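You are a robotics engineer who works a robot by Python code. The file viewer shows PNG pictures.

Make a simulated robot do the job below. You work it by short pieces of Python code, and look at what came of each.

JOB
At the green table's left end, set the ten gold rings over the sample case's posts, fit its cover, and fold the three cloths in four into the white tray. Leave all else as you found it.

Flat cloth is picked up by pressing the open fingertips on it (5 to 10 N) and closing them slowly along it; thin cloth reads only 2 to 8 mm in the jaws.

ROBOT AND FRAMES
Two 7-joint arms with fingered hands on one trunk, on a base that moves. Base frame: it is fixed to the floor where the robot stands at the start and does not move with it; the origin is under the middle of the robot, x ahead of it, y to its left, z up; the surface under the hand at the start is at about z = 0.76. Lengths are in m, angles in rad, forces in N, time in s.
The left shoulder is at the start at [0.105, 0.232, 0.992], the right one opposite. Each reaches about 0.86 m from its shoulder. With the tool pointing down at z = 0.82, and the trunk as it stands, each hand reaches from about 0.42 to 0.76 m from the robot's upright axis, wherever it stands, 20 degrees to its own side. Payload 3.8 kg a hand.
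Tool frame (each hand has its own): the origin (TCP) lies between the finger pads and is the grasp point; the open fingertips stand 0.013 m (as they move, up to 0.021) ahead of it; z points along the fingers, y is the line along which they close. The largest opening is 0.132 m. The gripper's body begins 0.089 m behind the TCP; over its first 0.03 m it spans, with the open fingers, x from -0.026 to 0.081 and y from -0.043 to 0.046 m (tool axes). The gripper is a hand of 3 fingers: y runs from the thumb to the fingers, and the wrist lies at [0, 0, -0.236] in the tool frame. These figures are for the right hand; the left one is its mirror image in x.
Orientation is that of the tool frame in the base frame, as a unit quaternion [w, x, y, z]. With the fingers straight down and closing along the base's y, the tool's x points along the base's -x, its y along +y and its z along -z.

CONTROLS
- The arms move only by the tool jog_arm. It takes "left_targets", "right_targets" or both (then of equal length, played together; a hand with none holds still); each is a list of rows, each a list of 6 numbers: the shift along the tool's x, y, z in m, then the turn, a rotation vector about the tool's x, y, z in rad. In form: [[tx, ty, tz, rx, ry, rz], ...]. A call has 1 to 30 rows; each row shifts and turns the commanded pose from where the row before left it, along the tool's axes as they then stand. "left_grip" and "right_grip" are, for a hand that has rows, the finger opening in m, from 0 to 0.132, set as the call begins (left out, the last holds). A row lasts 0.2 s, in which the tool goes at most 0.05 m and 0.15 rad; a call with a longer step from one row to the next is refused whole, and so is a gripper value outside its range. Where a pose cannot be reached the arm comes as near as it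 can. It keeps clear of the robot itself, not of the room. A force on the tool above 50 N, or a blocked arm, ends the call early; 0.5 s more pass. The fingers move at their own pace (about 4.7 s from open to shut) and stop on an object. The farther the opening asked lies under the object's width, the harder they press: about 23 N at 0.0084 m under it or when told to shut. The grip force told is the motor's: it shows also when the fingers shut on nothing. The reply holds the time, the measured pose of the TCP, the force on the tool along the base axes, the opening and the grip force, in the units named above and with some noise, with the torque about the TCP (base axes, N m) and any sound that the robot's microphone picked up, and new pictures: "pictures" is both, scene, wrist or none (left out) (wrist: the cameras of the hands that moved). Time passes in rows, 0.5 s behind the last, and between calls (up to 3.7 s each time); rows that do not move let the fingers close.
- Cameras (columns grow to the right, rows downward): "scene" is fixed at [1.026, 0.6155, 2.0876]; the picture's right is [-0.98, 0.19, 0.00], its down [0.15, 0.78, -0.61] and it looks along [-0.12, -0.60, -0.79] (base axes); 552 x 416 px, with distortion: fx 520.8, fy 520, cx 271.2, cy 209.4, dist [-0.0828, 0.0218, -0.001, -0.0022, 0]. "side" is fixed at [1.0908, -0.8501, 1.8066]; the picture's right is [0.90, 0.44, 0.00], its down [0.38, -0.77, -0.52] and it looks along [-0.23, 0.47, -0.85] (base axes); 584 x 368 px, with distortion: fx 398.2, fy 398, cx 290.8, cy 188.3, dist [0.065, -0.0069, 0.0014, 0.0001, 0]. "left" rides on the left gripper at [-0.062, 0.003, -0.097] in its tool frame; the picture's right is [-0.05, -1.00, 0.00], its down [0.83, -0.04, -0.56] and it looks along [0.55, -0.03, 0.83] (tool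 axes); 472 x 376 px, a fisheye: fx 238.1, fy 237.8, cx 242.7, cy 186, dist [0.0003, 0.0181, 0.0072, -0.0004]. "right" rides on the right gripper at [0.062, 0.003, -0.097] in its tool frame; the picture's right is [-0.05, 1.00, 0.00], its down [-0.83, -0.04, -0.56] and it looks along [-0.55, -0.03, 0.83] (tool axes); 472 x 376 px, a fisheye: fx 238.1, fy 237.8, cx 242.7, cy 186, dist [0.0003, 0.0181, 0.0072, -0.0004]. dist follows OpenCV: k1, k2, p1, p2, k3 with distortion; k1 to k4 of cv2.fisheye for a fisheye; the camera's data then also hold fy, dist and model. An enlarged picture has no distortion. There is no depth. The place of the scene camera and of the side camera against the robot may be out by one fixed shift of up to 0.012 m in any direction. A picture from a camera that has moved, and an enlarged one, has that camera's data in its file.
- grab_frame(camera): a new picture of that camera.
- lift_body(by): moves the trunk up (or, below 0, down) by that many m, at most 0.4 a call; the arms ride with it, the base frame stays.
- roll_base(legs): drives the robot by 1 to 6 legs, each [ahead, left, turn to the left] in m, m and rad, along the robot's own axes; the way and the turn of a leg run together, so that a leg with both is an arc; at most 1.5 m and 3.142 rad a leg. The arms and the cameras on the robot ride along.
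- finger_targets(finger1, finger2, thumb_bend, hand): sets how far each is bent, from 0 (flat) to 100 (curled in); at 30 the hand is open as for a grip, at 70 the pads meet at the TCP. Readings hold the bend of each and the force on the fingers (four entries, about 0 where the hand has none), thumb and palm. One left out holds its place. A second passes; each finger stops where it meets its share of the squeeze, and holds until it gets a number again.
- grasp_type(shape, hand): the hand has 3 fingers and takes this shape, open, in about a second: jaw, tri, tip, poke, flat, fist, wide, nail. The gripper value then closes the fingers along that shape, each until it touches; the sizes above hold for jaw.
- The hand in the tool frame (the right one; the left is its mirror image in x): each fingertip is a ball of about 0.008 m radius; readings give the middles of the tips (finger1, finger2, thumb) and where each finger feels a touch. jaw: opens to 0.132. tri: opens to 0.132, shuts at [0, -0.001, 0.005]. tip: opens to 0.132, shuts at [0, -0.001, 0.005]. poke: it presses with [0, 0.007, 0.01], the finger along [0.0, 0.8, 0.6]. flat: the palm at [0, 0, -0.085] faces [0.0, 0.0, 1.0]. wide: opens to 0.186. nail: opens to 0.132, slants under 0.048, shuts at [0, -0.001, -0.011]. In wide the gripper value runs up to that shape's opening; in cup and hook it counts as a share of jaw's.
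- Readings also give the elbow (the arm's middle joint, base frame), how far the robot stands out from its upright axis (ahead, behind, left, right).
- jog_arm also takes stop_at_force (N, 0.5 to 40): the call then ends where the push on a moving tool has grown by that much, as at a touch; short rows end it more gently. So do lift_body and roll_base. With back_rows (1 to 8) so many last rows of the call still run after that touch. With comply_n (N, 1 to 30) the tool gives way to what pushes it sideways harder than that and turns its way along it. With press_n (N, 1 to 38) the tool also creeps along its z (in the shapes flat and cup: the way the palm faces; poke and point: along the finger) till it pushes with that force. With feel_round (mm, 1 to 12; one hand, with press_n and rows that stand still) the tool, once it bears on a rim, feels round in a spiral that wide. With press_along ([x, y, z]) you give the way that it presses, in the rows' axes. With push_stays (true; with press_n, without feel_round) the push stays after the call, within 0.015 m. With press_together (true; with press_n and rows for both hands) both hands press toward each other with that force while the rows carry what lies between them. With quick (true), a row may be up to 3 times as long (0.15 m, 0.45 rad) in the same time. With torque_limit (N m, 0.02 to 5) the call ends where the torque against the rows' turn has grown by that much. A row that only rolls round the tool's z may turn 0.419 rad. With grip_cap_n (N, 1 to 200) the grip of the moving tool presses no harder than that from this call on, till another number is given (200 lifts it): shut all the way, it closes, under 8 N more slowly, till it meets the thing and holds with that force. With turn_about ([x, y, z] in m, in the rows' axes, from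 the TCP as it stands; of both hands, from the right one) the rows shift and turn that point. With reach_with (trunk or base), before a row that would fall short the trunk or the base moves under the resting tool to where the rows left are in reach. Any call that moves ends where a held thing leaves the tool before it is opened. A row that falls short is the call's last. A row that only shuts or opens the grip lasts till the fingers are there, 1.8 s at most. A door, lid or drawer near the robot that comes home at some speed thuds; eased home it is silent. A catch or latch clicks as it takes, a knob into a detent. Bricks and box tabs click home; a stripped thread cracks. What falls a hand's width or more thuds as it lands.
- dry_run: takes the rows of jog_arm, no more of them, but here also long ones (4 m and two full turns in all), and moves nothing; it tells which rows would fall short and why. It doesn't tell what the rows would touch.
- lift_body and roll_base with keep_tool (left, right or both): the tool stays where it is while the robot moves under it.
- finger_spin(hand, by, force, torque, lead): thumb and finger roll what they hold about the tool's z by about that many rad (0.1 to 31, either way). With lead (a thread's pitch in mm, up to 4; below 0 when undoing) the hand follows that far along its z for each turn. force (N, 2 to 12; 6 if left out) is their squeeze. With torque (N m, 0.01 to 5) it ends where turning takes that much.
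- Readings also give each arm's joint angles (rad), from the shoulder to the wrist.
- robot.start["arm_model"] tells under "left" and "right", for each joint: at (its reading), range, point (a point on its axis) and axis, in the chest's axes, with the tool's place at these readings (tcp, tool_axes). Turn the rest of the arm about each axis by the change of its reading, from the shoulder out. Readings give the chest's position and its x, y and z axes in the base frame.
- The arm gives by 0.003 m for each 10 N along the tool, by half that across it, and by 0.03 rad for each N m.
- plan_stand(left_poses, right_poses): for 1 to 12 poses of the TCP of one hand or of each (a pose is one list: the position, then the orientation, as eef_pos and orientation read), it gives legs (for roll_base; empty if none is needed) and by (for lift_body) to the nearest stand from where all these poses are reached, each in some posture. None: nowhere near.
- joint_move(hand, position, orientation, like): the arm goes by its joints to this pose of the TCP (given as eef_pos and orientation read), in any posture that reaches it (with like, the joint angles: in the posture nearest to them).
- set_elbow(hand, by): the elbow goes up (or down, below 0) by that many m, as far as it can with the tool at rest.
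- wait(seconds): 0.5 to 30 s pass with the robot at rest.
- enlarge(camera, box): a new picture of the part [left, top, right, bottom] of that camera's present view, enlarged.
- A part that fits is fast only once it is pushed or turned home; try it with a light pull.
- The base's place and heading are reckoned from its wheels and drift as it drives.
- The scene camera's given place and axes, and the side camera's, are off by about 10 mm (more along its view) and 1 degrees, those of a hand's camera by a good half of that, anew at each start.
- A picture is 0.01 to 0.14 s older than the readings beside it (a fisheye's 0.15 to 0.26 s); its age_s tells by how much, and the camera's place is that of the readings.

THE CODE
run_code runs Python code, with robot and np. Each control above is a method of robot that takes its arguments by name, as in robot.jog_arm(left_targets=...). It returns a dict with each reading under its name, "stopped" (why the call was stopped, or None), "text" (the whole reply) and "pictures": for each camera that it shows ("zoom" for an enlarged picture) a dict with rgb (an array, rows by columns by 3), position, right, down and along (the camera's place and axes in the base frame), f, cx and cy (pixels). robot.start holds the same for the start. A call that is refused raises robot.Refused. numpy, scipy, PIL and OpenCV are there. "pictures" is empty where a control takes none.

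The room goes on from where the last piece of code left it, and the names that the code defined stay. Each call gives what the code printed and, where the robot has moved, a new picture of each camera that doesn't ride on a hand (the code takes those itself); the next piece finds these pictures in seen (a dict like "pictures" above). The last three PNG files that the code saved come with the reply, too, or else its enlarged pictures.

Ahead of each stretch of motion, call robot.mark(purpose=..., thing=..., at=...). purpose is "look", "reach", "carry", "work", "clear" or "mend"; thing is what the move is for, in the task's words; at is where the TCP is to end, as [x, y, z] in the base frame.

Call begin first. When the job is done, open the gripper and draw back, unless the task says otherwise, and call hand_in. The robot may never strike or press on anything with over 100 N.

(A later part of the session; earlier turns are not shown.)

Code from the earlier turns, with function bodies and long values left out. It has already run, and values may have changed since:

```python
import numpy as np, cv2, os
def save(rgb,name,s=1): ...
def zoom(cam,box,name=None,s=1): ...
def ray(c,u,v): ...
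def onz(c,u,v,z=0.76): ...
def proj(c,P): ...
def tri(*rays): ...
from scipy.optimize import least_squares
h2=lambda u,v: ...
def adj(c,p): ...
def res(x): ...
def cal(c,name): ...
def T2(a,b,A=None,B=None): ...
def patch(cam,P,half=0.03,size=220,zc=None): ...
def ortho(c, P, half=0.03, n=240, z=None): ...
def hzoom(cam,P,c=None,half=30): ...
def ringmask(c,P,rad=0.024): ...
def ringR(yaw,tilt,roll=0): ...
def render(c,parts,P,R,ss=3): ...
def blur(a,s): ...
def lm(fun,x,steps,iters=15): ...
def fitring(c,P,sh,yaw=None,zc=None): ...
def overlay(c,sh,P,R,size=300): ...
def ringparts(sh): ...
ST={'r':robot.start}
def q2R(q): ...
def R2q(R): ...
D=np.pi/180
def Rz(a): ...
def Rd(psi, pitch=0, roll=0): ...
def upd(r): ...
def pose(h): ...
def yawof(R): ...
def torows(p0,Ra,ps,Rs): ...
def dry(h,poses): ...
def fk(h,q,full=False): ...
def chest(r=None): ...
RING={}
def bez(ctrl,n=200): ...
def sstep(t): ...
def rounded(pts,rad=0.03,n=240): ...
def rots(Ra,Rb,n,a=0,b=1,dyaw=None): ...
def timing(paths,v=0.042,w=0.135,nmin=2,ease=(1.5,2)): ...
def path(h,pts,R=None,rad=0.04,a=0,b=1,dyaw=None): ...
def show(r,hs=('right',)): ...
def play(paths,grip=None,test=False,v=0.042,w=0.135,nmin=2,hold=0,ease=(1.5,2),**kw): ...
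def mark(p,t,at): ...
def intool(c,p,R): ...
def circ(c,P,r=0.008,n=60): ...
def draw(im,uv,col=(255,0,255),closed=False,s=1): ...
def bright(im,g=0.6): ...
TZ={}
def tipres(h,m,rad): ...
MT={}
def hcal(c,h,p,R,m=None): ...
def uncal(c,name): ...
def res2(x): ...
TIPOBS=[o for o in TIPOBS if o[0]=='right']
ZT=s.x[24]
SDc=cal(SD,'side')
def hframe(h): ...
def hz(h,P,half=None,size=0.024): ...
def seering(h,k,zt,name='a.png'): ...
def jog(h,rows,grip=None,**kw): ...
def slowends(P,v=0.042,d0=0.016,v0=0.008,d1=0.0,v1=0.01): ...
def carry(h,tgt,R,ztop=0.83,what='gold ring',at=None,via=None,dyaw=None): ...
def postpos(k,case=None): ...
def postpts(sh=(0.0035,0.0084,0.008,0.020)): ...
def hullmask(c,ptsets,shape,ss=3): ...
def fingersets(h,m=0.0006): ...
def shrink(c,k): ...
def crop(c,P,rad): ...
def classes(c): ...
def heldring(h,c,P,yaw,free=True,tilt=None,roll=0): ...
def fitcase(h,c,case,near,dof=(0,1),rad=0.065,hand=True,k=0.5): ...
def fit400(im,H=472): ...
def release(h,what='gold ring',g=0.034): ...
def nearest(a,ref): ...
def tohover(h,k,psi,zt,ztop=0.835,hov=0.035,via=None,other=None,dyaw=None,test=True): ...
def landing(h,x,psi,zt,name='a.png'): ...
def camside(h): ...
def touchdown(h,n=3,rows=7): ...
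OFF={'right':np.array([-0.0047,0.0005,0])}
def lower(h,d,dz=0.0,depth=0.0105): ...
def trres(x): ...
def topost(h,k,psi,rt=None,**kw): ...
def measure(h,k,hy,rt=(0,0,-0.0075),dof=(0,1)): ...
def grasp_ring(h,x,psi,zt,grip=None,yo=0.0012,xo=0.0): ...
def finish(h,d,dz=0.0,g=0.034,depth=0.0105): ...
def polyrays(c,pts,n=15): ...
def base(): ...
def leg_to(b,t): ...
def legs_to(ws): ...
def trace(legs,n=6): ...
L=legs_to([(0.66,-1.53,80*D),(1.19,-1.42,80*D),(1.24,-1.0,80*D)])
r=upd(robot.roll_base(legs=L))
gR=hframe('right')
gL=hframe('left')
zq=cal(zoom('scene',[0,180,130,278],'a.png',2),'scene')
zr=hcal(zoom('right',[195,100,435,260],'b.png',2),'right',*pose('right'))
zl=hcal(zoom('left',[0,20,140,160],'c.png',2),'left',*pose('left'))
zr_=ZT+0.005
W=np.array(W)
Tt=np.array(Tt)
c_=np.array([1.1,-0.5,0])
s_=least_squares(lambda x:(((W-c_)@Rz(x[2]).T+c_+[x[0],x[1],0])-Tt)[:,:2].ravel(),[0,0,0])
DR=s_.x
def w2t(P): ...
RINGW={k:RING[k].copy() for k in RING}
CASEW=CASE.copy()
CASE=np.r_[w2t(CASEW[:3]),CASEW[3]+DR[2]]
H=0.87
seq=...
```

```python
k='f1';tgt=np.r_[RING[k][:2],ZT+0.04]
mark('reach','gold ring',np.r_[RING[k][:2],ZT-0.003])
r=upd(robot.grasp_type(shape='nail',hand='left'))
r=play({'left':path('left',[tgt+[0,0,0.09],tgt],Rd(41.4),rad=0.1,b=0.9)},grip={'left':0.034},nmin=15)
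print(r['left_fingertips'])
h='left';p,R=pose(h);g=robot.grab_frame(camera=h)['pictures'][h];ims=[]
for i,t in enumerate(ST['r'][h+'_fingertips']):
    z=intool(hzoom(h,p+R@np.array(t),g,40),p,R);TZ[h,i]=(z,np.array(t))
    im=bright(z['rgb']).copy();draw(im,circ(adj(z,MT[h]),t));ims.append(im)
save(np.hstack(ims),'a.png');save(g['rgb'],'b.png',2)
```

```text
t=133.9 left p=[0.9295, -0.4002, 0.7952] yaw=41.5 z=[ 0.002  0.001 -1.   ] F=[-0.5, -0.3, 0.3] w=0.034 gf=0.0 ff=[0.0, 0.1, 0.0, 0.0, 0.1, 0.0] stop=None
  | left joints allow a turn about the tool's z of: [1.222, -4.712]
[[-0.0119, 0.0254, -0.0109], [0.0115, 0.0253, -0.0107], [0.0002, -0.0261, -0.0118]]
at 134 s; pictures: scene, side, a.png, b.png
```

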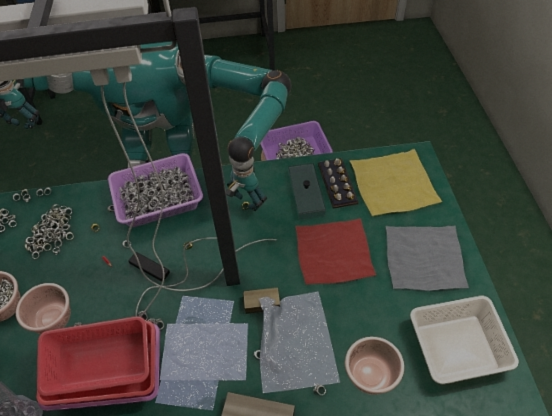

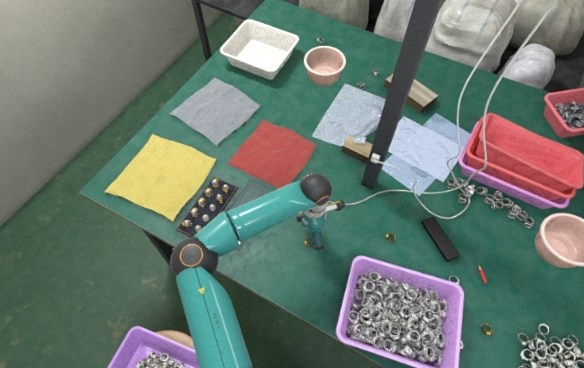

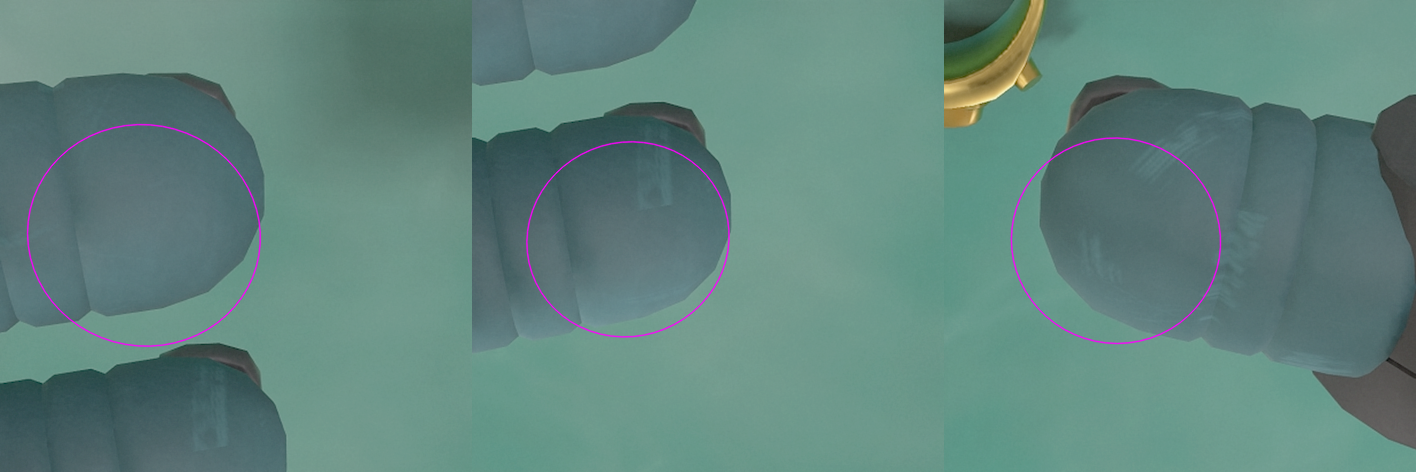

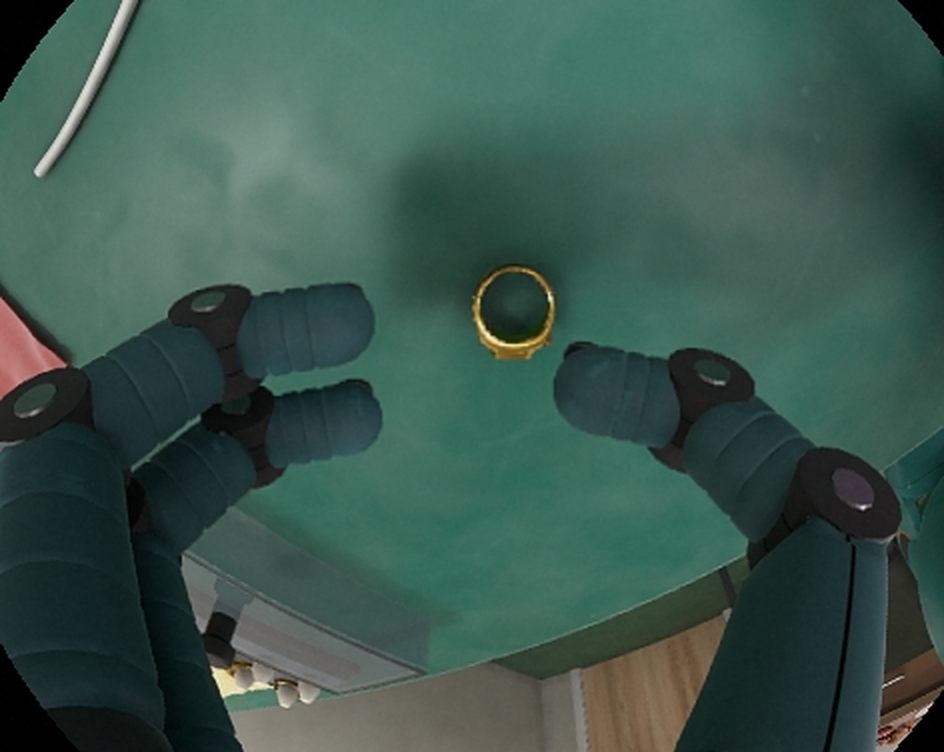

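```python
for key,pts in {('left',0):[(265,200),(262,170),(252,140),(262,220),(243,260),(210,292),(165,307)],
('left',1):[(259,205),(255,180),(244,155),(258,232),(242,272),(213,299),(175,316)],
('left',2):[(96,215),(98,180),(108,150),(100,240),(115,272),(147,305),(185,325),(215,87)]}.items():
    z,t=TZ[key];TIPOBS.append((key[0],z,t,key[1],pts))
m0=MT['left'].copy()
s_=least_squares(lambda x:np.r_[tipres('left',x,[0.0079,0.0088]),x[:3]/0.005,(x[3:]-m0[3:])/0.005],m0);print(m0,s_.x,np.sqrt(np.mean(s_.fun**2)));MT['left']=s_.x
for dz in(-0.004,0,0.004): x=seering('left','f1',ZT+dz,'b.png')
x=seering('left','f1',ZT,'b.png')
p,R=pose('left');uv=proj(SDc,p)[0]
zA=patch('scene',p-[DR[0],DR[1],0.02]);tw=np.array(ST['r']['left_fingertips'])@R.T+p
im=bright(zA['rgb'],0.7).copy()
for t in tw: draw(im,circ(zA,t+np.r_[RINGW['f1'][:2]-x[:2],0]))
save(im,'a.png',2)
```

```text
[ 0.0031 -0.0059  0.006   0.003   0.0052 -0.0025] [ 0.0092 -0.0041  0.0101  0.0048  0.0054 -0.0021] 0.5914422195310242
ring f1 seen [ 0.9328 -0.4148] 221.8 err 213.7 shift mm [  2.5005 -14.7407]
ring f1 seen [ 0.934  -0.4132] 221.1 err 95.2 shift mm [  3.7223 -13.1004]
ring f1 seen [ 0.9351 -0.4117] 221.4 err 63.3 shift mm [  4.8322 -11.6267]
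ring f1 seen [ 0.934  -0.4132] 222.2 err 95.1 shift mm [  3.6868 -13.1026]
at 134 s; pictures: b.png, a.png
```

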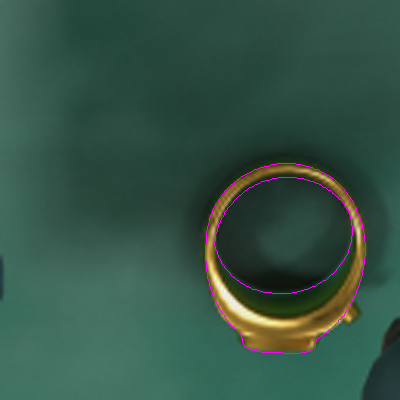

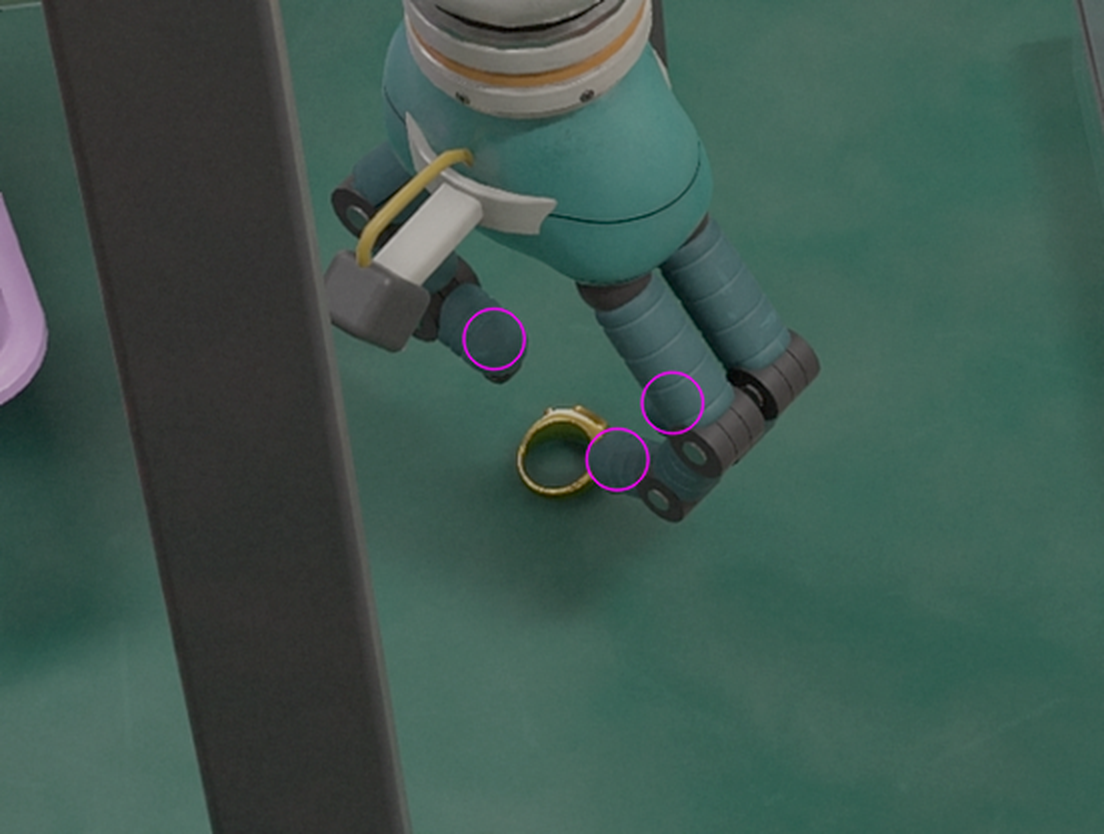

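```python
ZL=ZT+0.002
x=seering('left','f1',ZL,'b.png');shiftL=np.r_[x[:2]-RING['f1'][:2],0]
ok,zc=grasp_ring('left',x,x[2]-180,ZL,xo=-0.002)
if ok:
    OFF['left']=shiftL+[-0.004,0.001,zc-ZT]
    r=topost('left','f2',44.6,ztop=0.86)
    d=measure('left','f2',224.6,dof=(0,1,2,3))
```

```text
ring f1 seen [ 0.9346 -0.4124] 222.2 err 66.0 shift mm [  4.2577 -12.3512]
t=135.3 left p=[0.9342, -0.415, 0.7575] yaw=41.9 z=[ 0.003 -0.001 -1.   ] F=[-0.5, -0.3, 0.2] w=0.034 gf=0.0 ff=[0.1, 0.0, 0.0, 0.0, 0.1, 0.0] stop=None
  | left joints allow a turn about the tool's z of: [1.222, -4.712]
t=136.9 left p=[0.9342, -0.4151, 0.7547] yaw=41.9 z=[ 0.003 -0.001 -1.   ] F=[-0.5, -0.6, 2.8] w=0.0344 gf=0.1 ff=[0.5, 0.9, 0.0, 0.0, 1.1, 0.0] stop=None
  | left joints allow a turn about the tool's z of: [1.222, -4.712]
before closing, ring in tool [-1.5604  1.7258 -7.5027] [224.1224  11.6149   0.3262] 81.88689795001785
t=138.9 left p=[0.9342, -0.415, 0.7543] yaw=41.9 z=[ 0.002  0.001 -1.   ] F=[-0.5, -0.1, 3.1] w=0.016 gf=5.0 ff=[2.7, 3.5, 0.1, 0.0, 5.0, 0.0] stop=None
  | left joints allow a turn about the tool's z of: [1.222, -4.712]
table z 0.7577 tips [[-0.0121, 0.0138, -0.0109], [0.0126, 0.0149, -0.0105], [-0.0003, -0.0185, -0.0135]]
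t=142.2 left p=[0.6313, -0.4444, 0.8057] yaw=44.6 z=[-0.006 -0.002 -1.   ] F=[-0.4, -0.2, 0.0] w=0.0148 gf=5.0 ff=[1.9, 2.5, 0.0, 0.0, 4.0, 0.1] stop=None
  | left joints allow a turn about the tool's z of: [0.349, -5.585]
held ring in tool mm [-1.1254 -0.4058 -7.5072] yaw,tilt,roll [221.3077  16.5951   5.3993] 382
hand: case shift [ 7.6077 -9.9634  2.7772 -2.8614] 277 ring-post [-6.5966 -2.681 ]
at 142 s; pictures: scene, side, b.png, a.png
```

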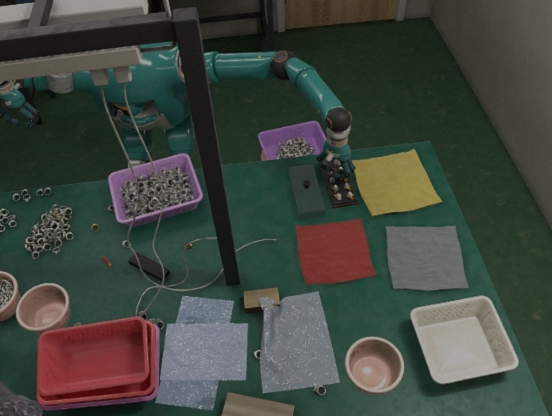

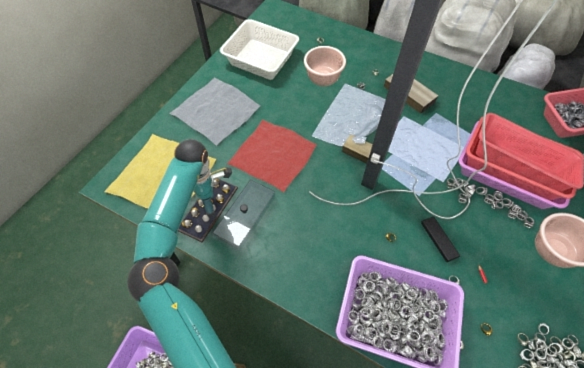

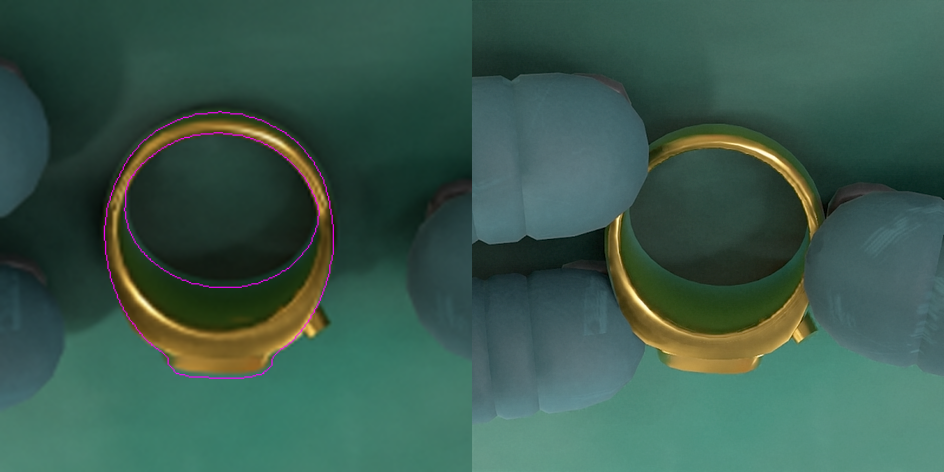

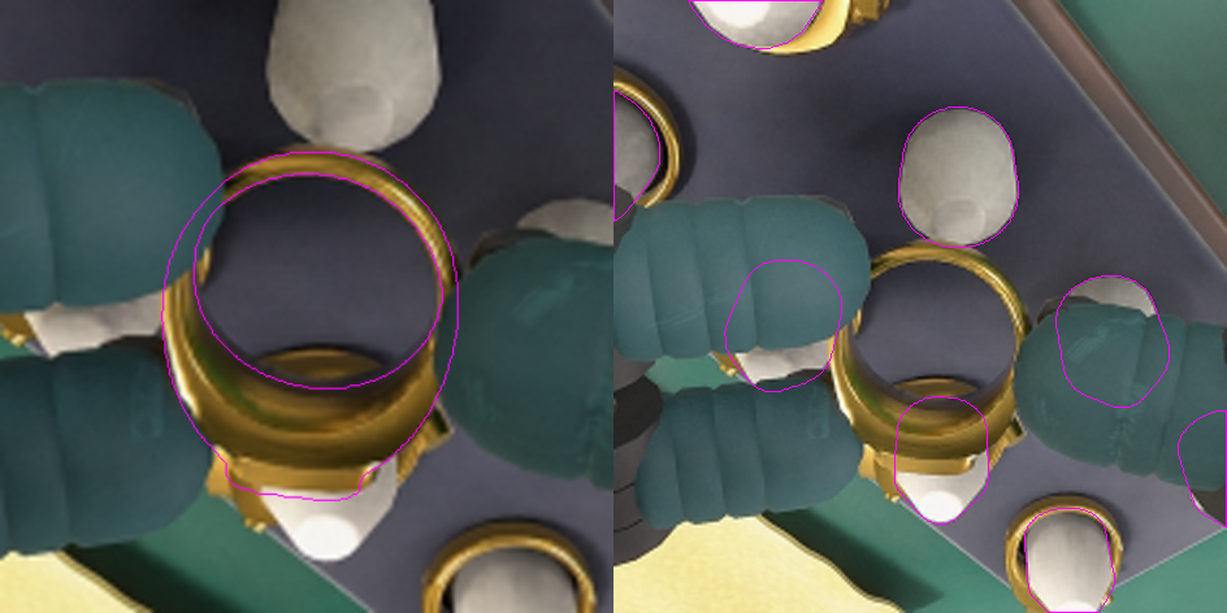

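```python
OFF['left']=np.array([0.0076,-0.010,0.0026]);CASE[3]-=0.002
d=measure('left','f2',222)
if finish('left',d,g=0.024,depth=0.0085):
    RING['f2'][:2]+=shiftL[:2];RING['f3'][:2]+=shiftL[:2]
    p,_=pose('left');t=np.r_[RING['f2'][:2],ZL+0.035]
    pa=path('left',[np.r_[p[:2],0.865],np.r_[t[:2]+[-0.03,-0.01],0.865],t],Rd(3.5),rad=0.06,a=0.25,b=0.92)
    if play({'left':pa},test=True):
        print(pa[0][::20].round(3))
```

```text
held ring in tool mm [-1.1358 -0.3824 -7.5072] yaw,tilt,roll [221.9107  16.8049   5.5723] 384
hand: case shift [  7.5227 -10.0657   2.6      0.    ] 262 ring-post [-6.5209 -2.5708]
t=143.9 left p=[0.6376, -0.4421, 0.7821] yaw=44.7 z=[-0.007 -0.003 -1.   ] F=[-0.2, -0.4, 0.1] w=0.0148 gf=4.9 ff=[2.0, 2.5, 0.0, 0.0, 4.0, 0.1] stop=None
  | left joints allow a turn about the tool's z of: [0.349, -5.585]
t=145.1 left p=[0.6374, -0.4418, 0.7826] yaw=44.7 z=[-0.006 -0.    -1.   ] F=[-0.1, -0.4, 0.1] w=0.0232 gf=0.0 ff=[0.1, 0.1, 0.0, 0.0, 0.1, 0.0] stop=None
  | left joints allow a turn about the tool's z of: [0.349, -5.585]
17 rows: every row is in reach
[[ 0.637 -0.442  0.783]
 [ 0.642 -0.441  0.833]
 [ 0.679 -0.43   0.864]
 [ 0.728 -0.416  0.865]
 [ 0.778 -0.402  0.865]
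 [ 0.827 -0.388  0.865]
 [ 0.876 -0.374  0.865]
 [ 0.926 -0.36   0.865]
 [ 0.975 -0.346  0.865]
 [ 1.025 -0.332  0.865]
 [ 1.074 -0.319  0.862]
 [ 1.115 -0.306  0.835]]
at 145 s; pictures: scene, side, a.png, c.png
```

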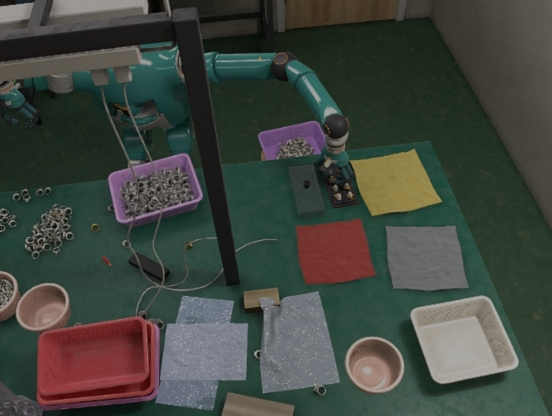

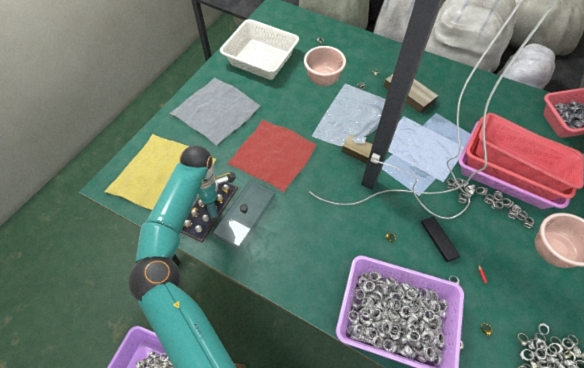

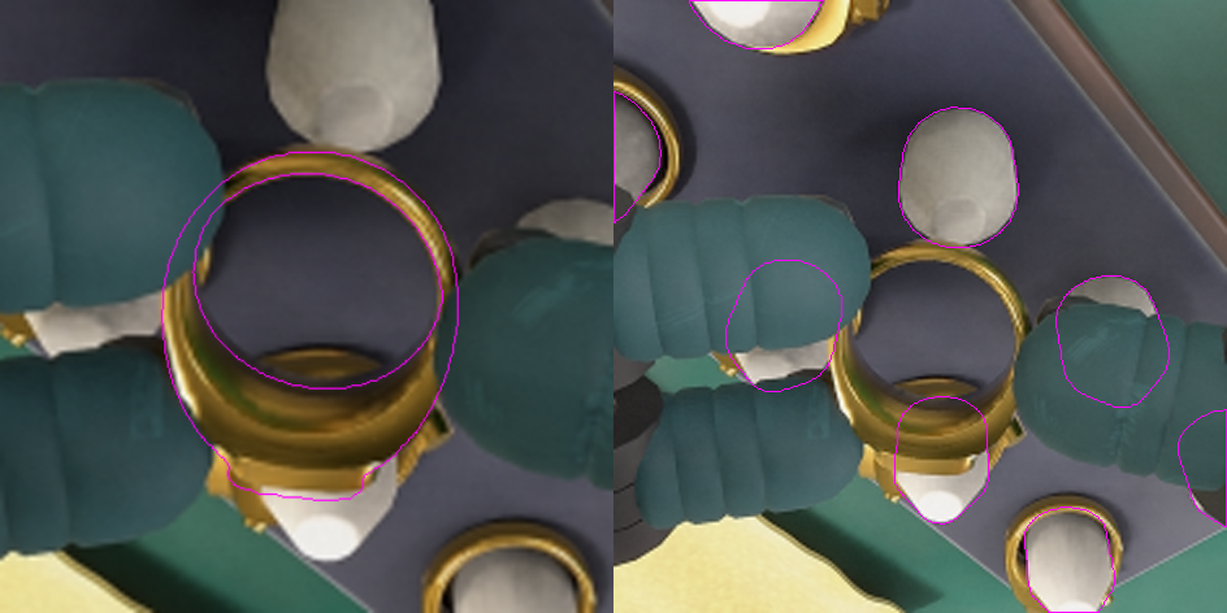

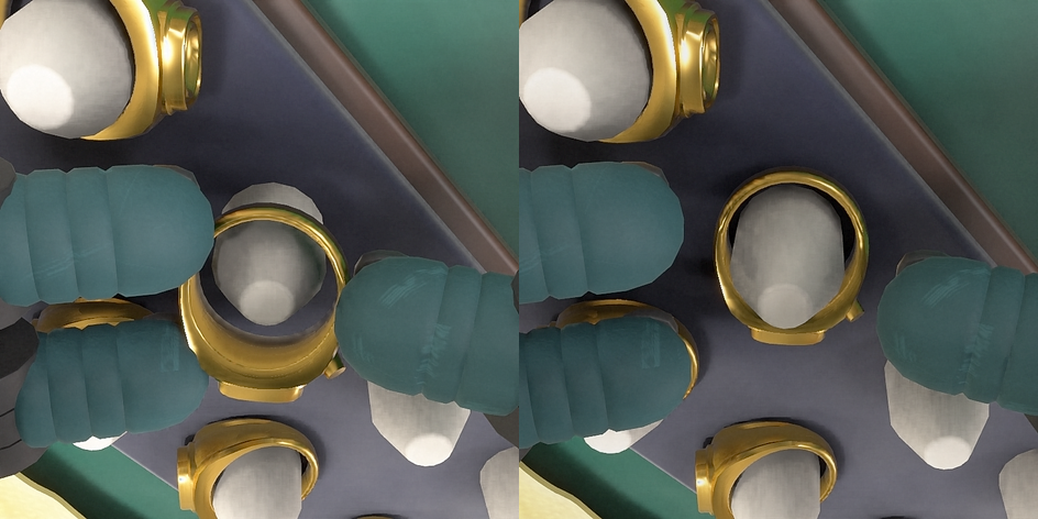

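```python
mark('reach','gold ring',np.r_[RING['f2'][:2],ZL-0.003]);r=play({'left':pa})
x=seering('left','f2',ZL,'b.png');save(bright(hframe('left')['rgb'],0.8),'a.png',2)
```

```text
t=148.9 left p=[1.1365, -0.2976, 0.7929] yaw=3.7 z=[-0.002  0.002 -1.   ] F=[-0.6, -0.3, 0.1] w=0.0235 gf=0.0 ff=[0.1, 0.0, 0.0, 0.1, 0.1, 0.1] stop=None
  | left joints allow a turn about the tool's z of: [0.524, -5.411]
ring f2 seen [ 1.1347 -0.2976] 181.5 err 66.3 shift mm [-1.9686  1.6728]
at 149 s; pictures: scene, side, b.png, a.png
```

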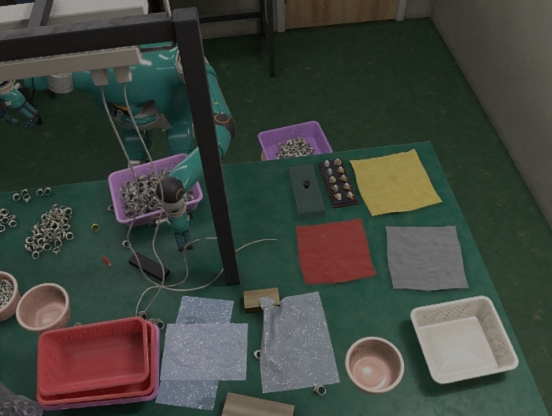

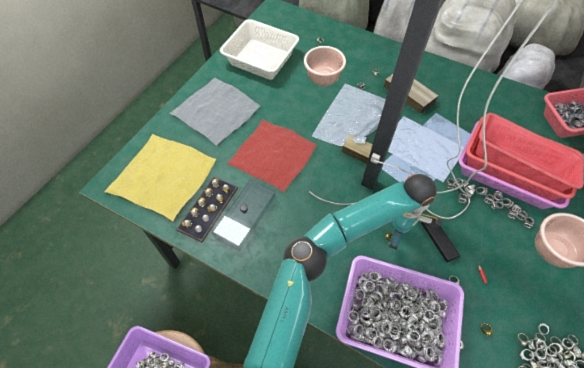

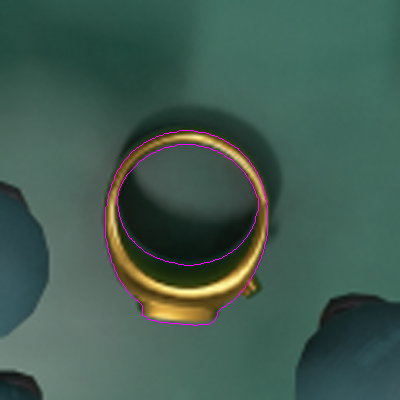

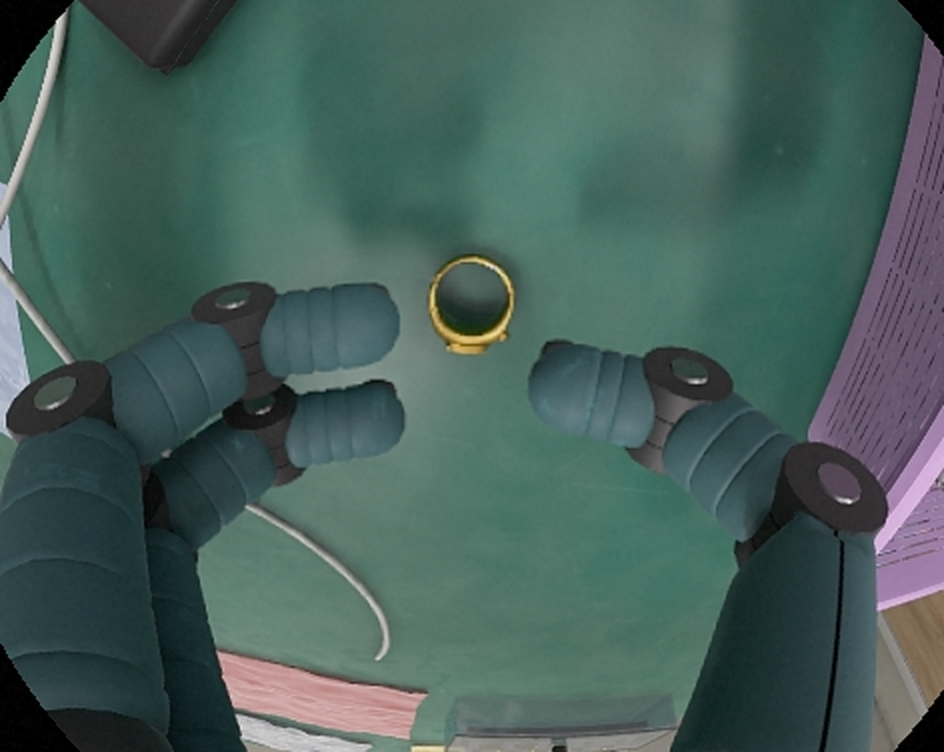

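```python
ok,zc=grasp_ring('left',x,x[2]-180,ZL,grip=0.032,xo=-0.002)
if ok:
    r=topost('left','f1',44.6,ztop=0.86,rt=[-0.001,-0.0003,0])
    d=measure('left','f1',224.6)
```

```text
t=150.3 left p=[1.1328, -0.2991, 0.7576] yaw=1.4 z=[ 0.006  0.    -1.   ] F=[0.0, -0.3, 0.3] w=0.0294 gf=0.0 ff=[0.1, 0.0, 0.1, 0.0, 0.1, 0.0] stop=None
  | left joints allow a turn about the tool's z of: [0.524, -5.411]
t=152.2 left p=[1.133, -0.2994, 0.7552] yaw=1.4 z=[ 0.006  0.    -1.   ] F=[-0.6, -0.5, 2.5] w=0.0319 gf=0.1 ff=[1.1, 0.4, 0.1, 0.0, 1.0, 0.0] stop=None
  | left joints allow a turn about the tool's z of: [0.524, -5.411]
before closing, ring in tool [-0.9913  1.7807 -7.4943] [182.344   11.6533  -0.4032] 75.61112078623782
t=153.9 left p=[1.1331, -0.2996, 0.7548] yaw=1.4 z=[ 0.006  0.    -1.   ] F=[-0.1, -0.5, 2.4] w=0.016 gf=4.6 ff=[2.3, 3.2, 0.1, 0.1, 5.0, 0.0] stop=None
  | left joints allow a turn about the tool's z of: [0.524, -5.411]
table z 0.7582 tips [[-0.0118, 0.0137, -0.0105], [0.0114, 0.0151, -0.0108], [-0.0004, -0.0184, -0.0119]]
t=158.5 left p=[0.6374, -0.4793, 0.8061] yaw=44.6 z=[-0.    -0.004 -1.   ] F=[-0.5, -0.5, 0.2] w=0.0153 gf=4.7 ff=[1.9, 2.7, 0.0, 0.0, 4.4, 0.0] stop=None
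  | left joints allow a turn about the tool's z of: [0.349, -5.585]
held ring in tool mm [-0.7834 -0.1884 -7.5021] yaw,tilt,roll [222.8051  12.6438   4.3733] 322
hand: case shift [  8.0507 -10.2979   2.6      0.    ] 84 ring-post [-0.9957 -0.0332]
at 158 s; pictures: scene, side, b.png, a.png
```

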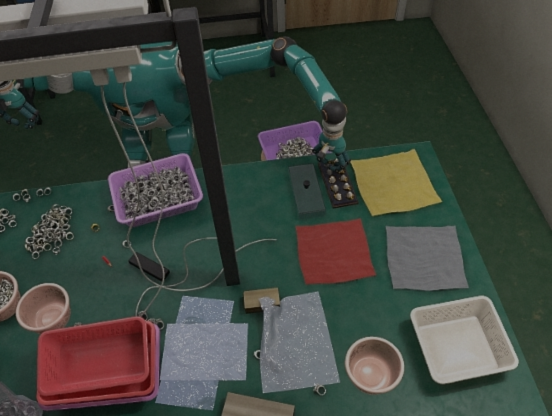

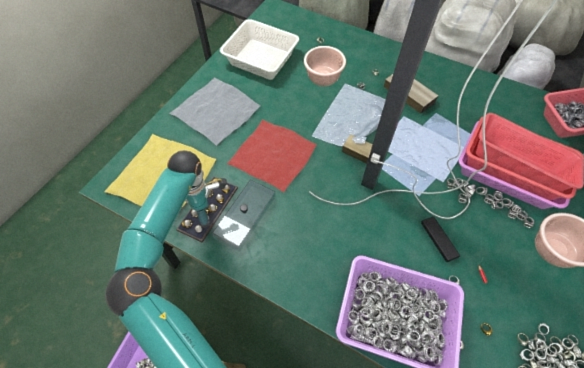

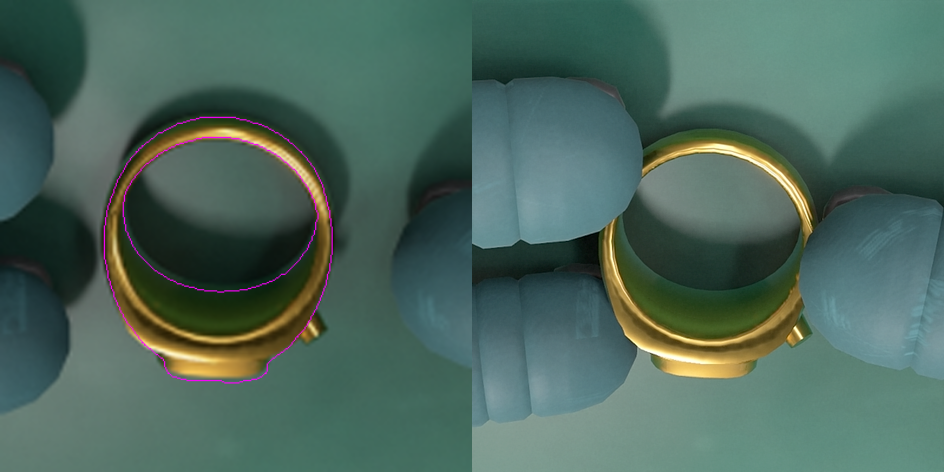

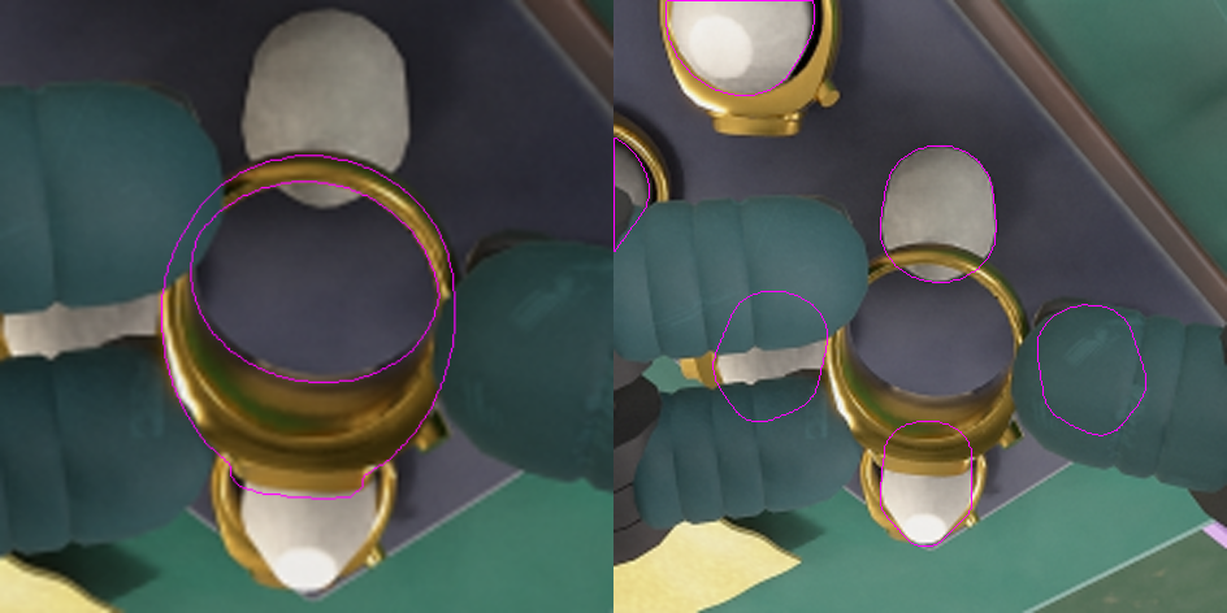

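```python
finish('left',d,g=0.024,depth=0.0085)
zp1=cal(zoom('scene',[60,145,215,245],'a.png',2),'scene');zp2=cal(zoom('side',[330,240,540,368],'b.png',2),'side')
```

```text
t=160.0 left p=[0.6387, -0.4793, 0.7827] yaw=44.6 z=[-0.    -0.004 -1.   ] F=[-0.4, -0.4, 0.0] w=0.0153 gf=4.8 ff=[1.9, 2.7, 0.0, 0.0, 4.3, 0.1] stop=None
  | left joints allow a turn about the tool's z of: [0.349, -5.585]
t=161.1 left p=[0.6385, -0.4794, 0.7831] yaw=44.6 z=[-0.    -0.004 -1.   ] F=[-0.4, -0.5, 0.2] w=0.0231 gf=0.1 ff=[0.1, 0.0, 0.0, 0.0, 0.1, 0.0] stop=None
  | left joints allow a turn about the tool's z of: [0.349, -5.585]
at 161 s; pictures: scene, side, c.png, a.png, b.png
```

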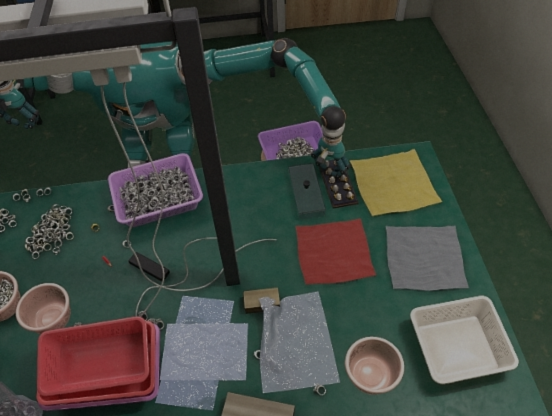

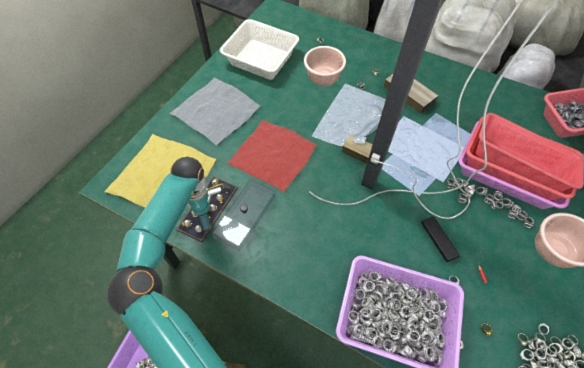

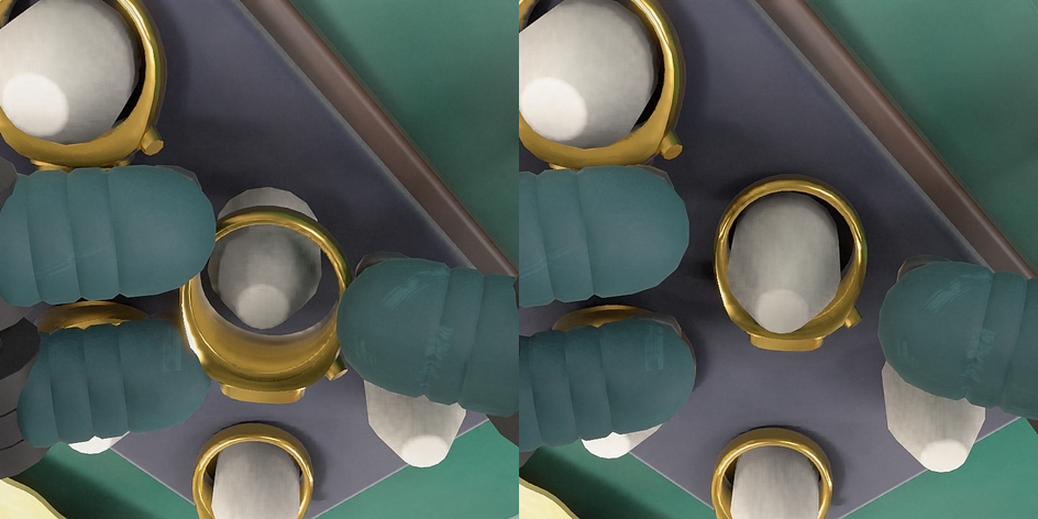

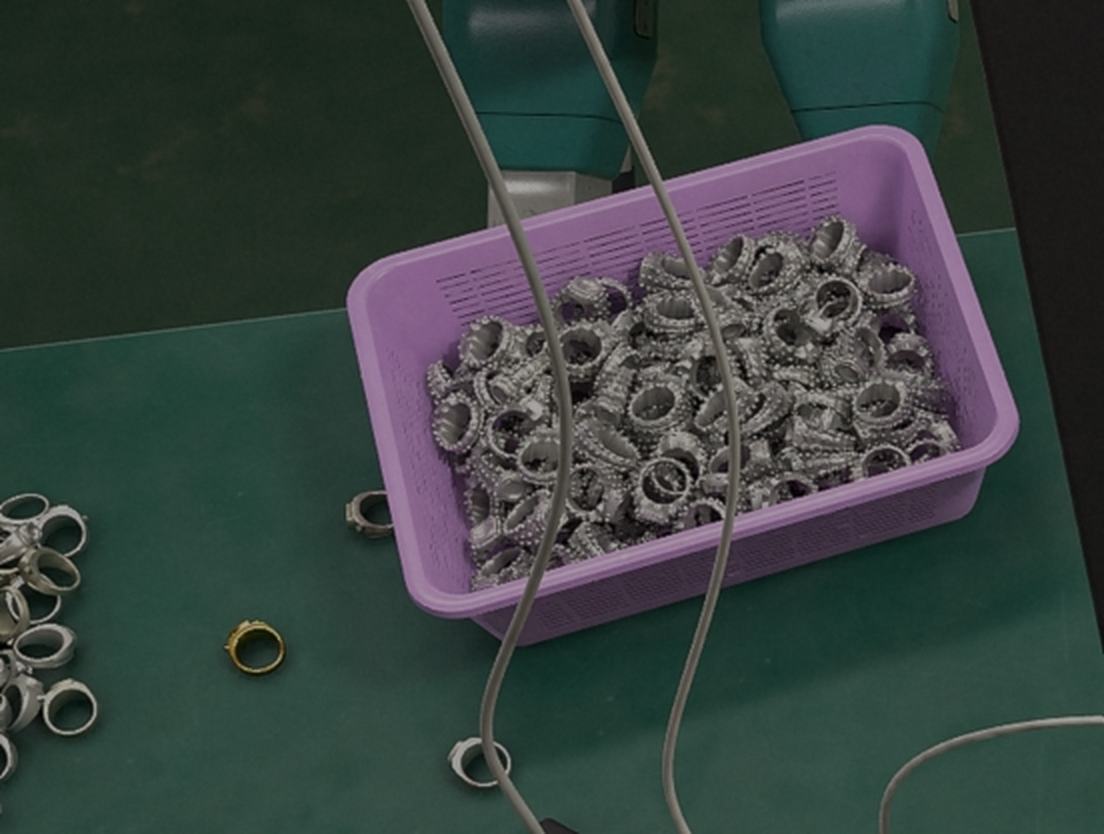

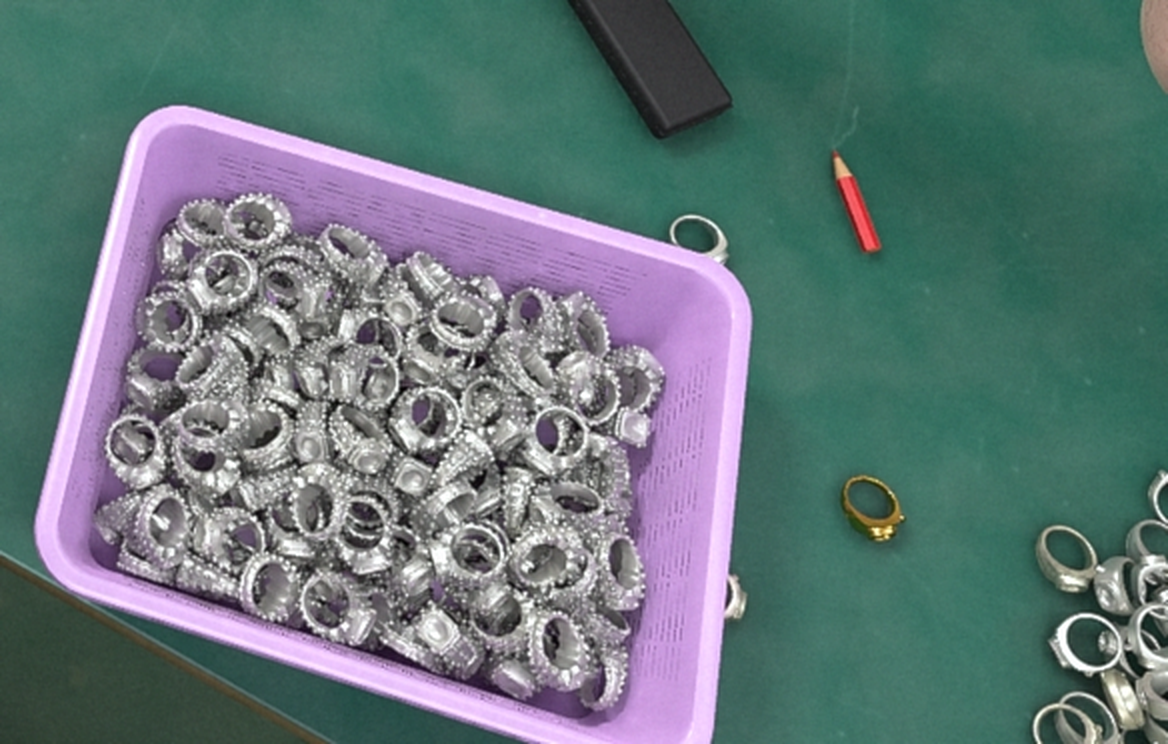

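```python
e1={'y-':[(420,248),(820,138)],'x-':[(935,185),(1010,380)],'y+':[(560,588),(940,478)],'x+':[(354,340),(400,550)]}
e2={'y-':[(150,622),(500,722)],'x-':[(120,180),(45,480)],'y+':[(250,122),(660,238)],'x+':[(748,360),(718,690)]}
def rres(x):
    r=[];Rm=Rz(x[2]).T
    for c,E in((zp1,e1),(zp2,e2)):
        for k,pts in E.items():
            for uv in pts:
                q=Rm@(onz(c,*h2(*uv),x[5])-[x[0],x[1],0]);i='xy'.index(k[0]);r.append(q[i]-(1 if k[1]=='+' else -1)*x[3+i])
    return r
s_=least_squares(rres,[1.22,-0.53,0.1,0.13,0.11,0.825]);BK=s_.x;print(BK,np.abs(s_.fun).max())
def bdist(P): q=Rz(BK[2]).T@(np.array(P)-[BK[0],BK[1],0]);dd_=np.abs(q[:2])-(BK[3:5]-0.022);return np.linalg.norm(np.maximum(dd_,0))-0.022
g=np.r_[RINGW['f3'][:2],0.7525];print('ring to rim',bdist(g))
parts_={'pipA':[-0.022,0.066,-0.052],'pipB':[0.022,0.066,-0.052],'proxA':[-0.022,0.055,-0.072],'proxB':[0.022,0.055,-0.072],'thA':[-0.011,-0.071,-0.05],'thB':[0.011,-0.071,-0.05],'cam':[-0.081,0,-0.089]}
for psi_ in(124,114,104,134):
    print(psi_,{k:(round(bdist(g+Rd(psi_)@np.array(t))*1000),round((g+Rd(psi_)@np.array(t))[2],3)) for k,t in parts_.items()})
print('silver',onz(zp1,*h2(372,513),0.76),onz(zp1,*h2(70,705),0.76))
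```

```text
[ 1.226  -0.5293  0.1497  0.1383  0.1113  0.8244] 0.002593275459323627
ring to rim 0.07845524111232385
124 {'pipA': (9, np.float64(0.804)), 'pipB': (28, np.float64(0.804)), 'proxA': (19, np.float64(0.824)), 'proxB': (38, np.float64(0.824)), 'thA': (138, np.float64(0.802)), 'thB': (147, np.float64(0.802)), 'cam': (49, np.float64(0.841))}
114 {'pipA': (9, np.float64(0.804)), 'pipB': (21, np.float64(0.804)), 'proxA': (20, np.float64(0.824)), 'proxB': (31, np.float64(0.824)), 'thA': (144, np.float64(0.802)), 'thB': (150, np.float64(0.802)), 'cam': (63, np.float64(0.841))}
104 {'pipA': (11, np.float64(0.804)), 'pipB': (15, np.float64(0.804)), 'proxA': (22, np.float64(0.824)), 'proxB': (26, np.float64(0.824)), 'thA': (148, np.float64(0.802)), 'thB': (150, np.float64(0.802)), 'cam': (77, np.float64(0.841))}
134 {'pipA': (12, np.float64(0.804)), 'pipB': (37, np.float64(0.804)), 'proxA': (21, np.float64(0.824)), 'proxB': (46, np.float64(0.824)), 'thA': (130, np.float64(0.802)), 'thB': (143, np.float64(0.802)), 'cam': (35, np.float64(0.841))}
silver [ 1.3823 -0.524   0.76  ] [ 1.5179 -0.4428  0.76  ]
at 161 s; pictures: none, as the robot has not moved
```

```python
p,_=pose('left');t=np.r_[RING['f3'][:2]+[0.006,0.002],ZL+0.035]
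pa=path('left',[np.r_[p[:2],0.875],np.r_[t[:2]+[0.015,0.0],0.875],t],Rd(128),rad=[0.06,0.04],a=0.1,b=0.85)
if play({'left':pa},test=True):
    mark('reach','gold ring',np.r_[RING['f3'][:2],ZL-0.003]);r=play({'left':pa},v=slowends(pa[0],d0=0,d1=0.02,v1=0.022))
    x=seering('left','f3',ZL,'b.png');save(bright(hframe('left')['rgb'],0.8),'a.png',2)
```

```text
25 rows: every row is in reach
t=166.5 left p=[1.4264, -0.4271, 0.7904] yaw=128.0 z=[-0.005  0.003 -1.   ] F=[0.0, -0.3, 0.1] w=0.0234 gf=0.2 ff=[0.0, 0.0, 0.0, 0.0, 0.0, 0.0] stop=None
  | left joints allow a turn about the tool's z of: [3.142, -2.618]
ring f3 seen [ 1.4149 -0.4276] 303.0 err 89.7 shift mm [-4.9105  3.6842]
at 166 s; pictures: scene, side, b.png, a.png
```

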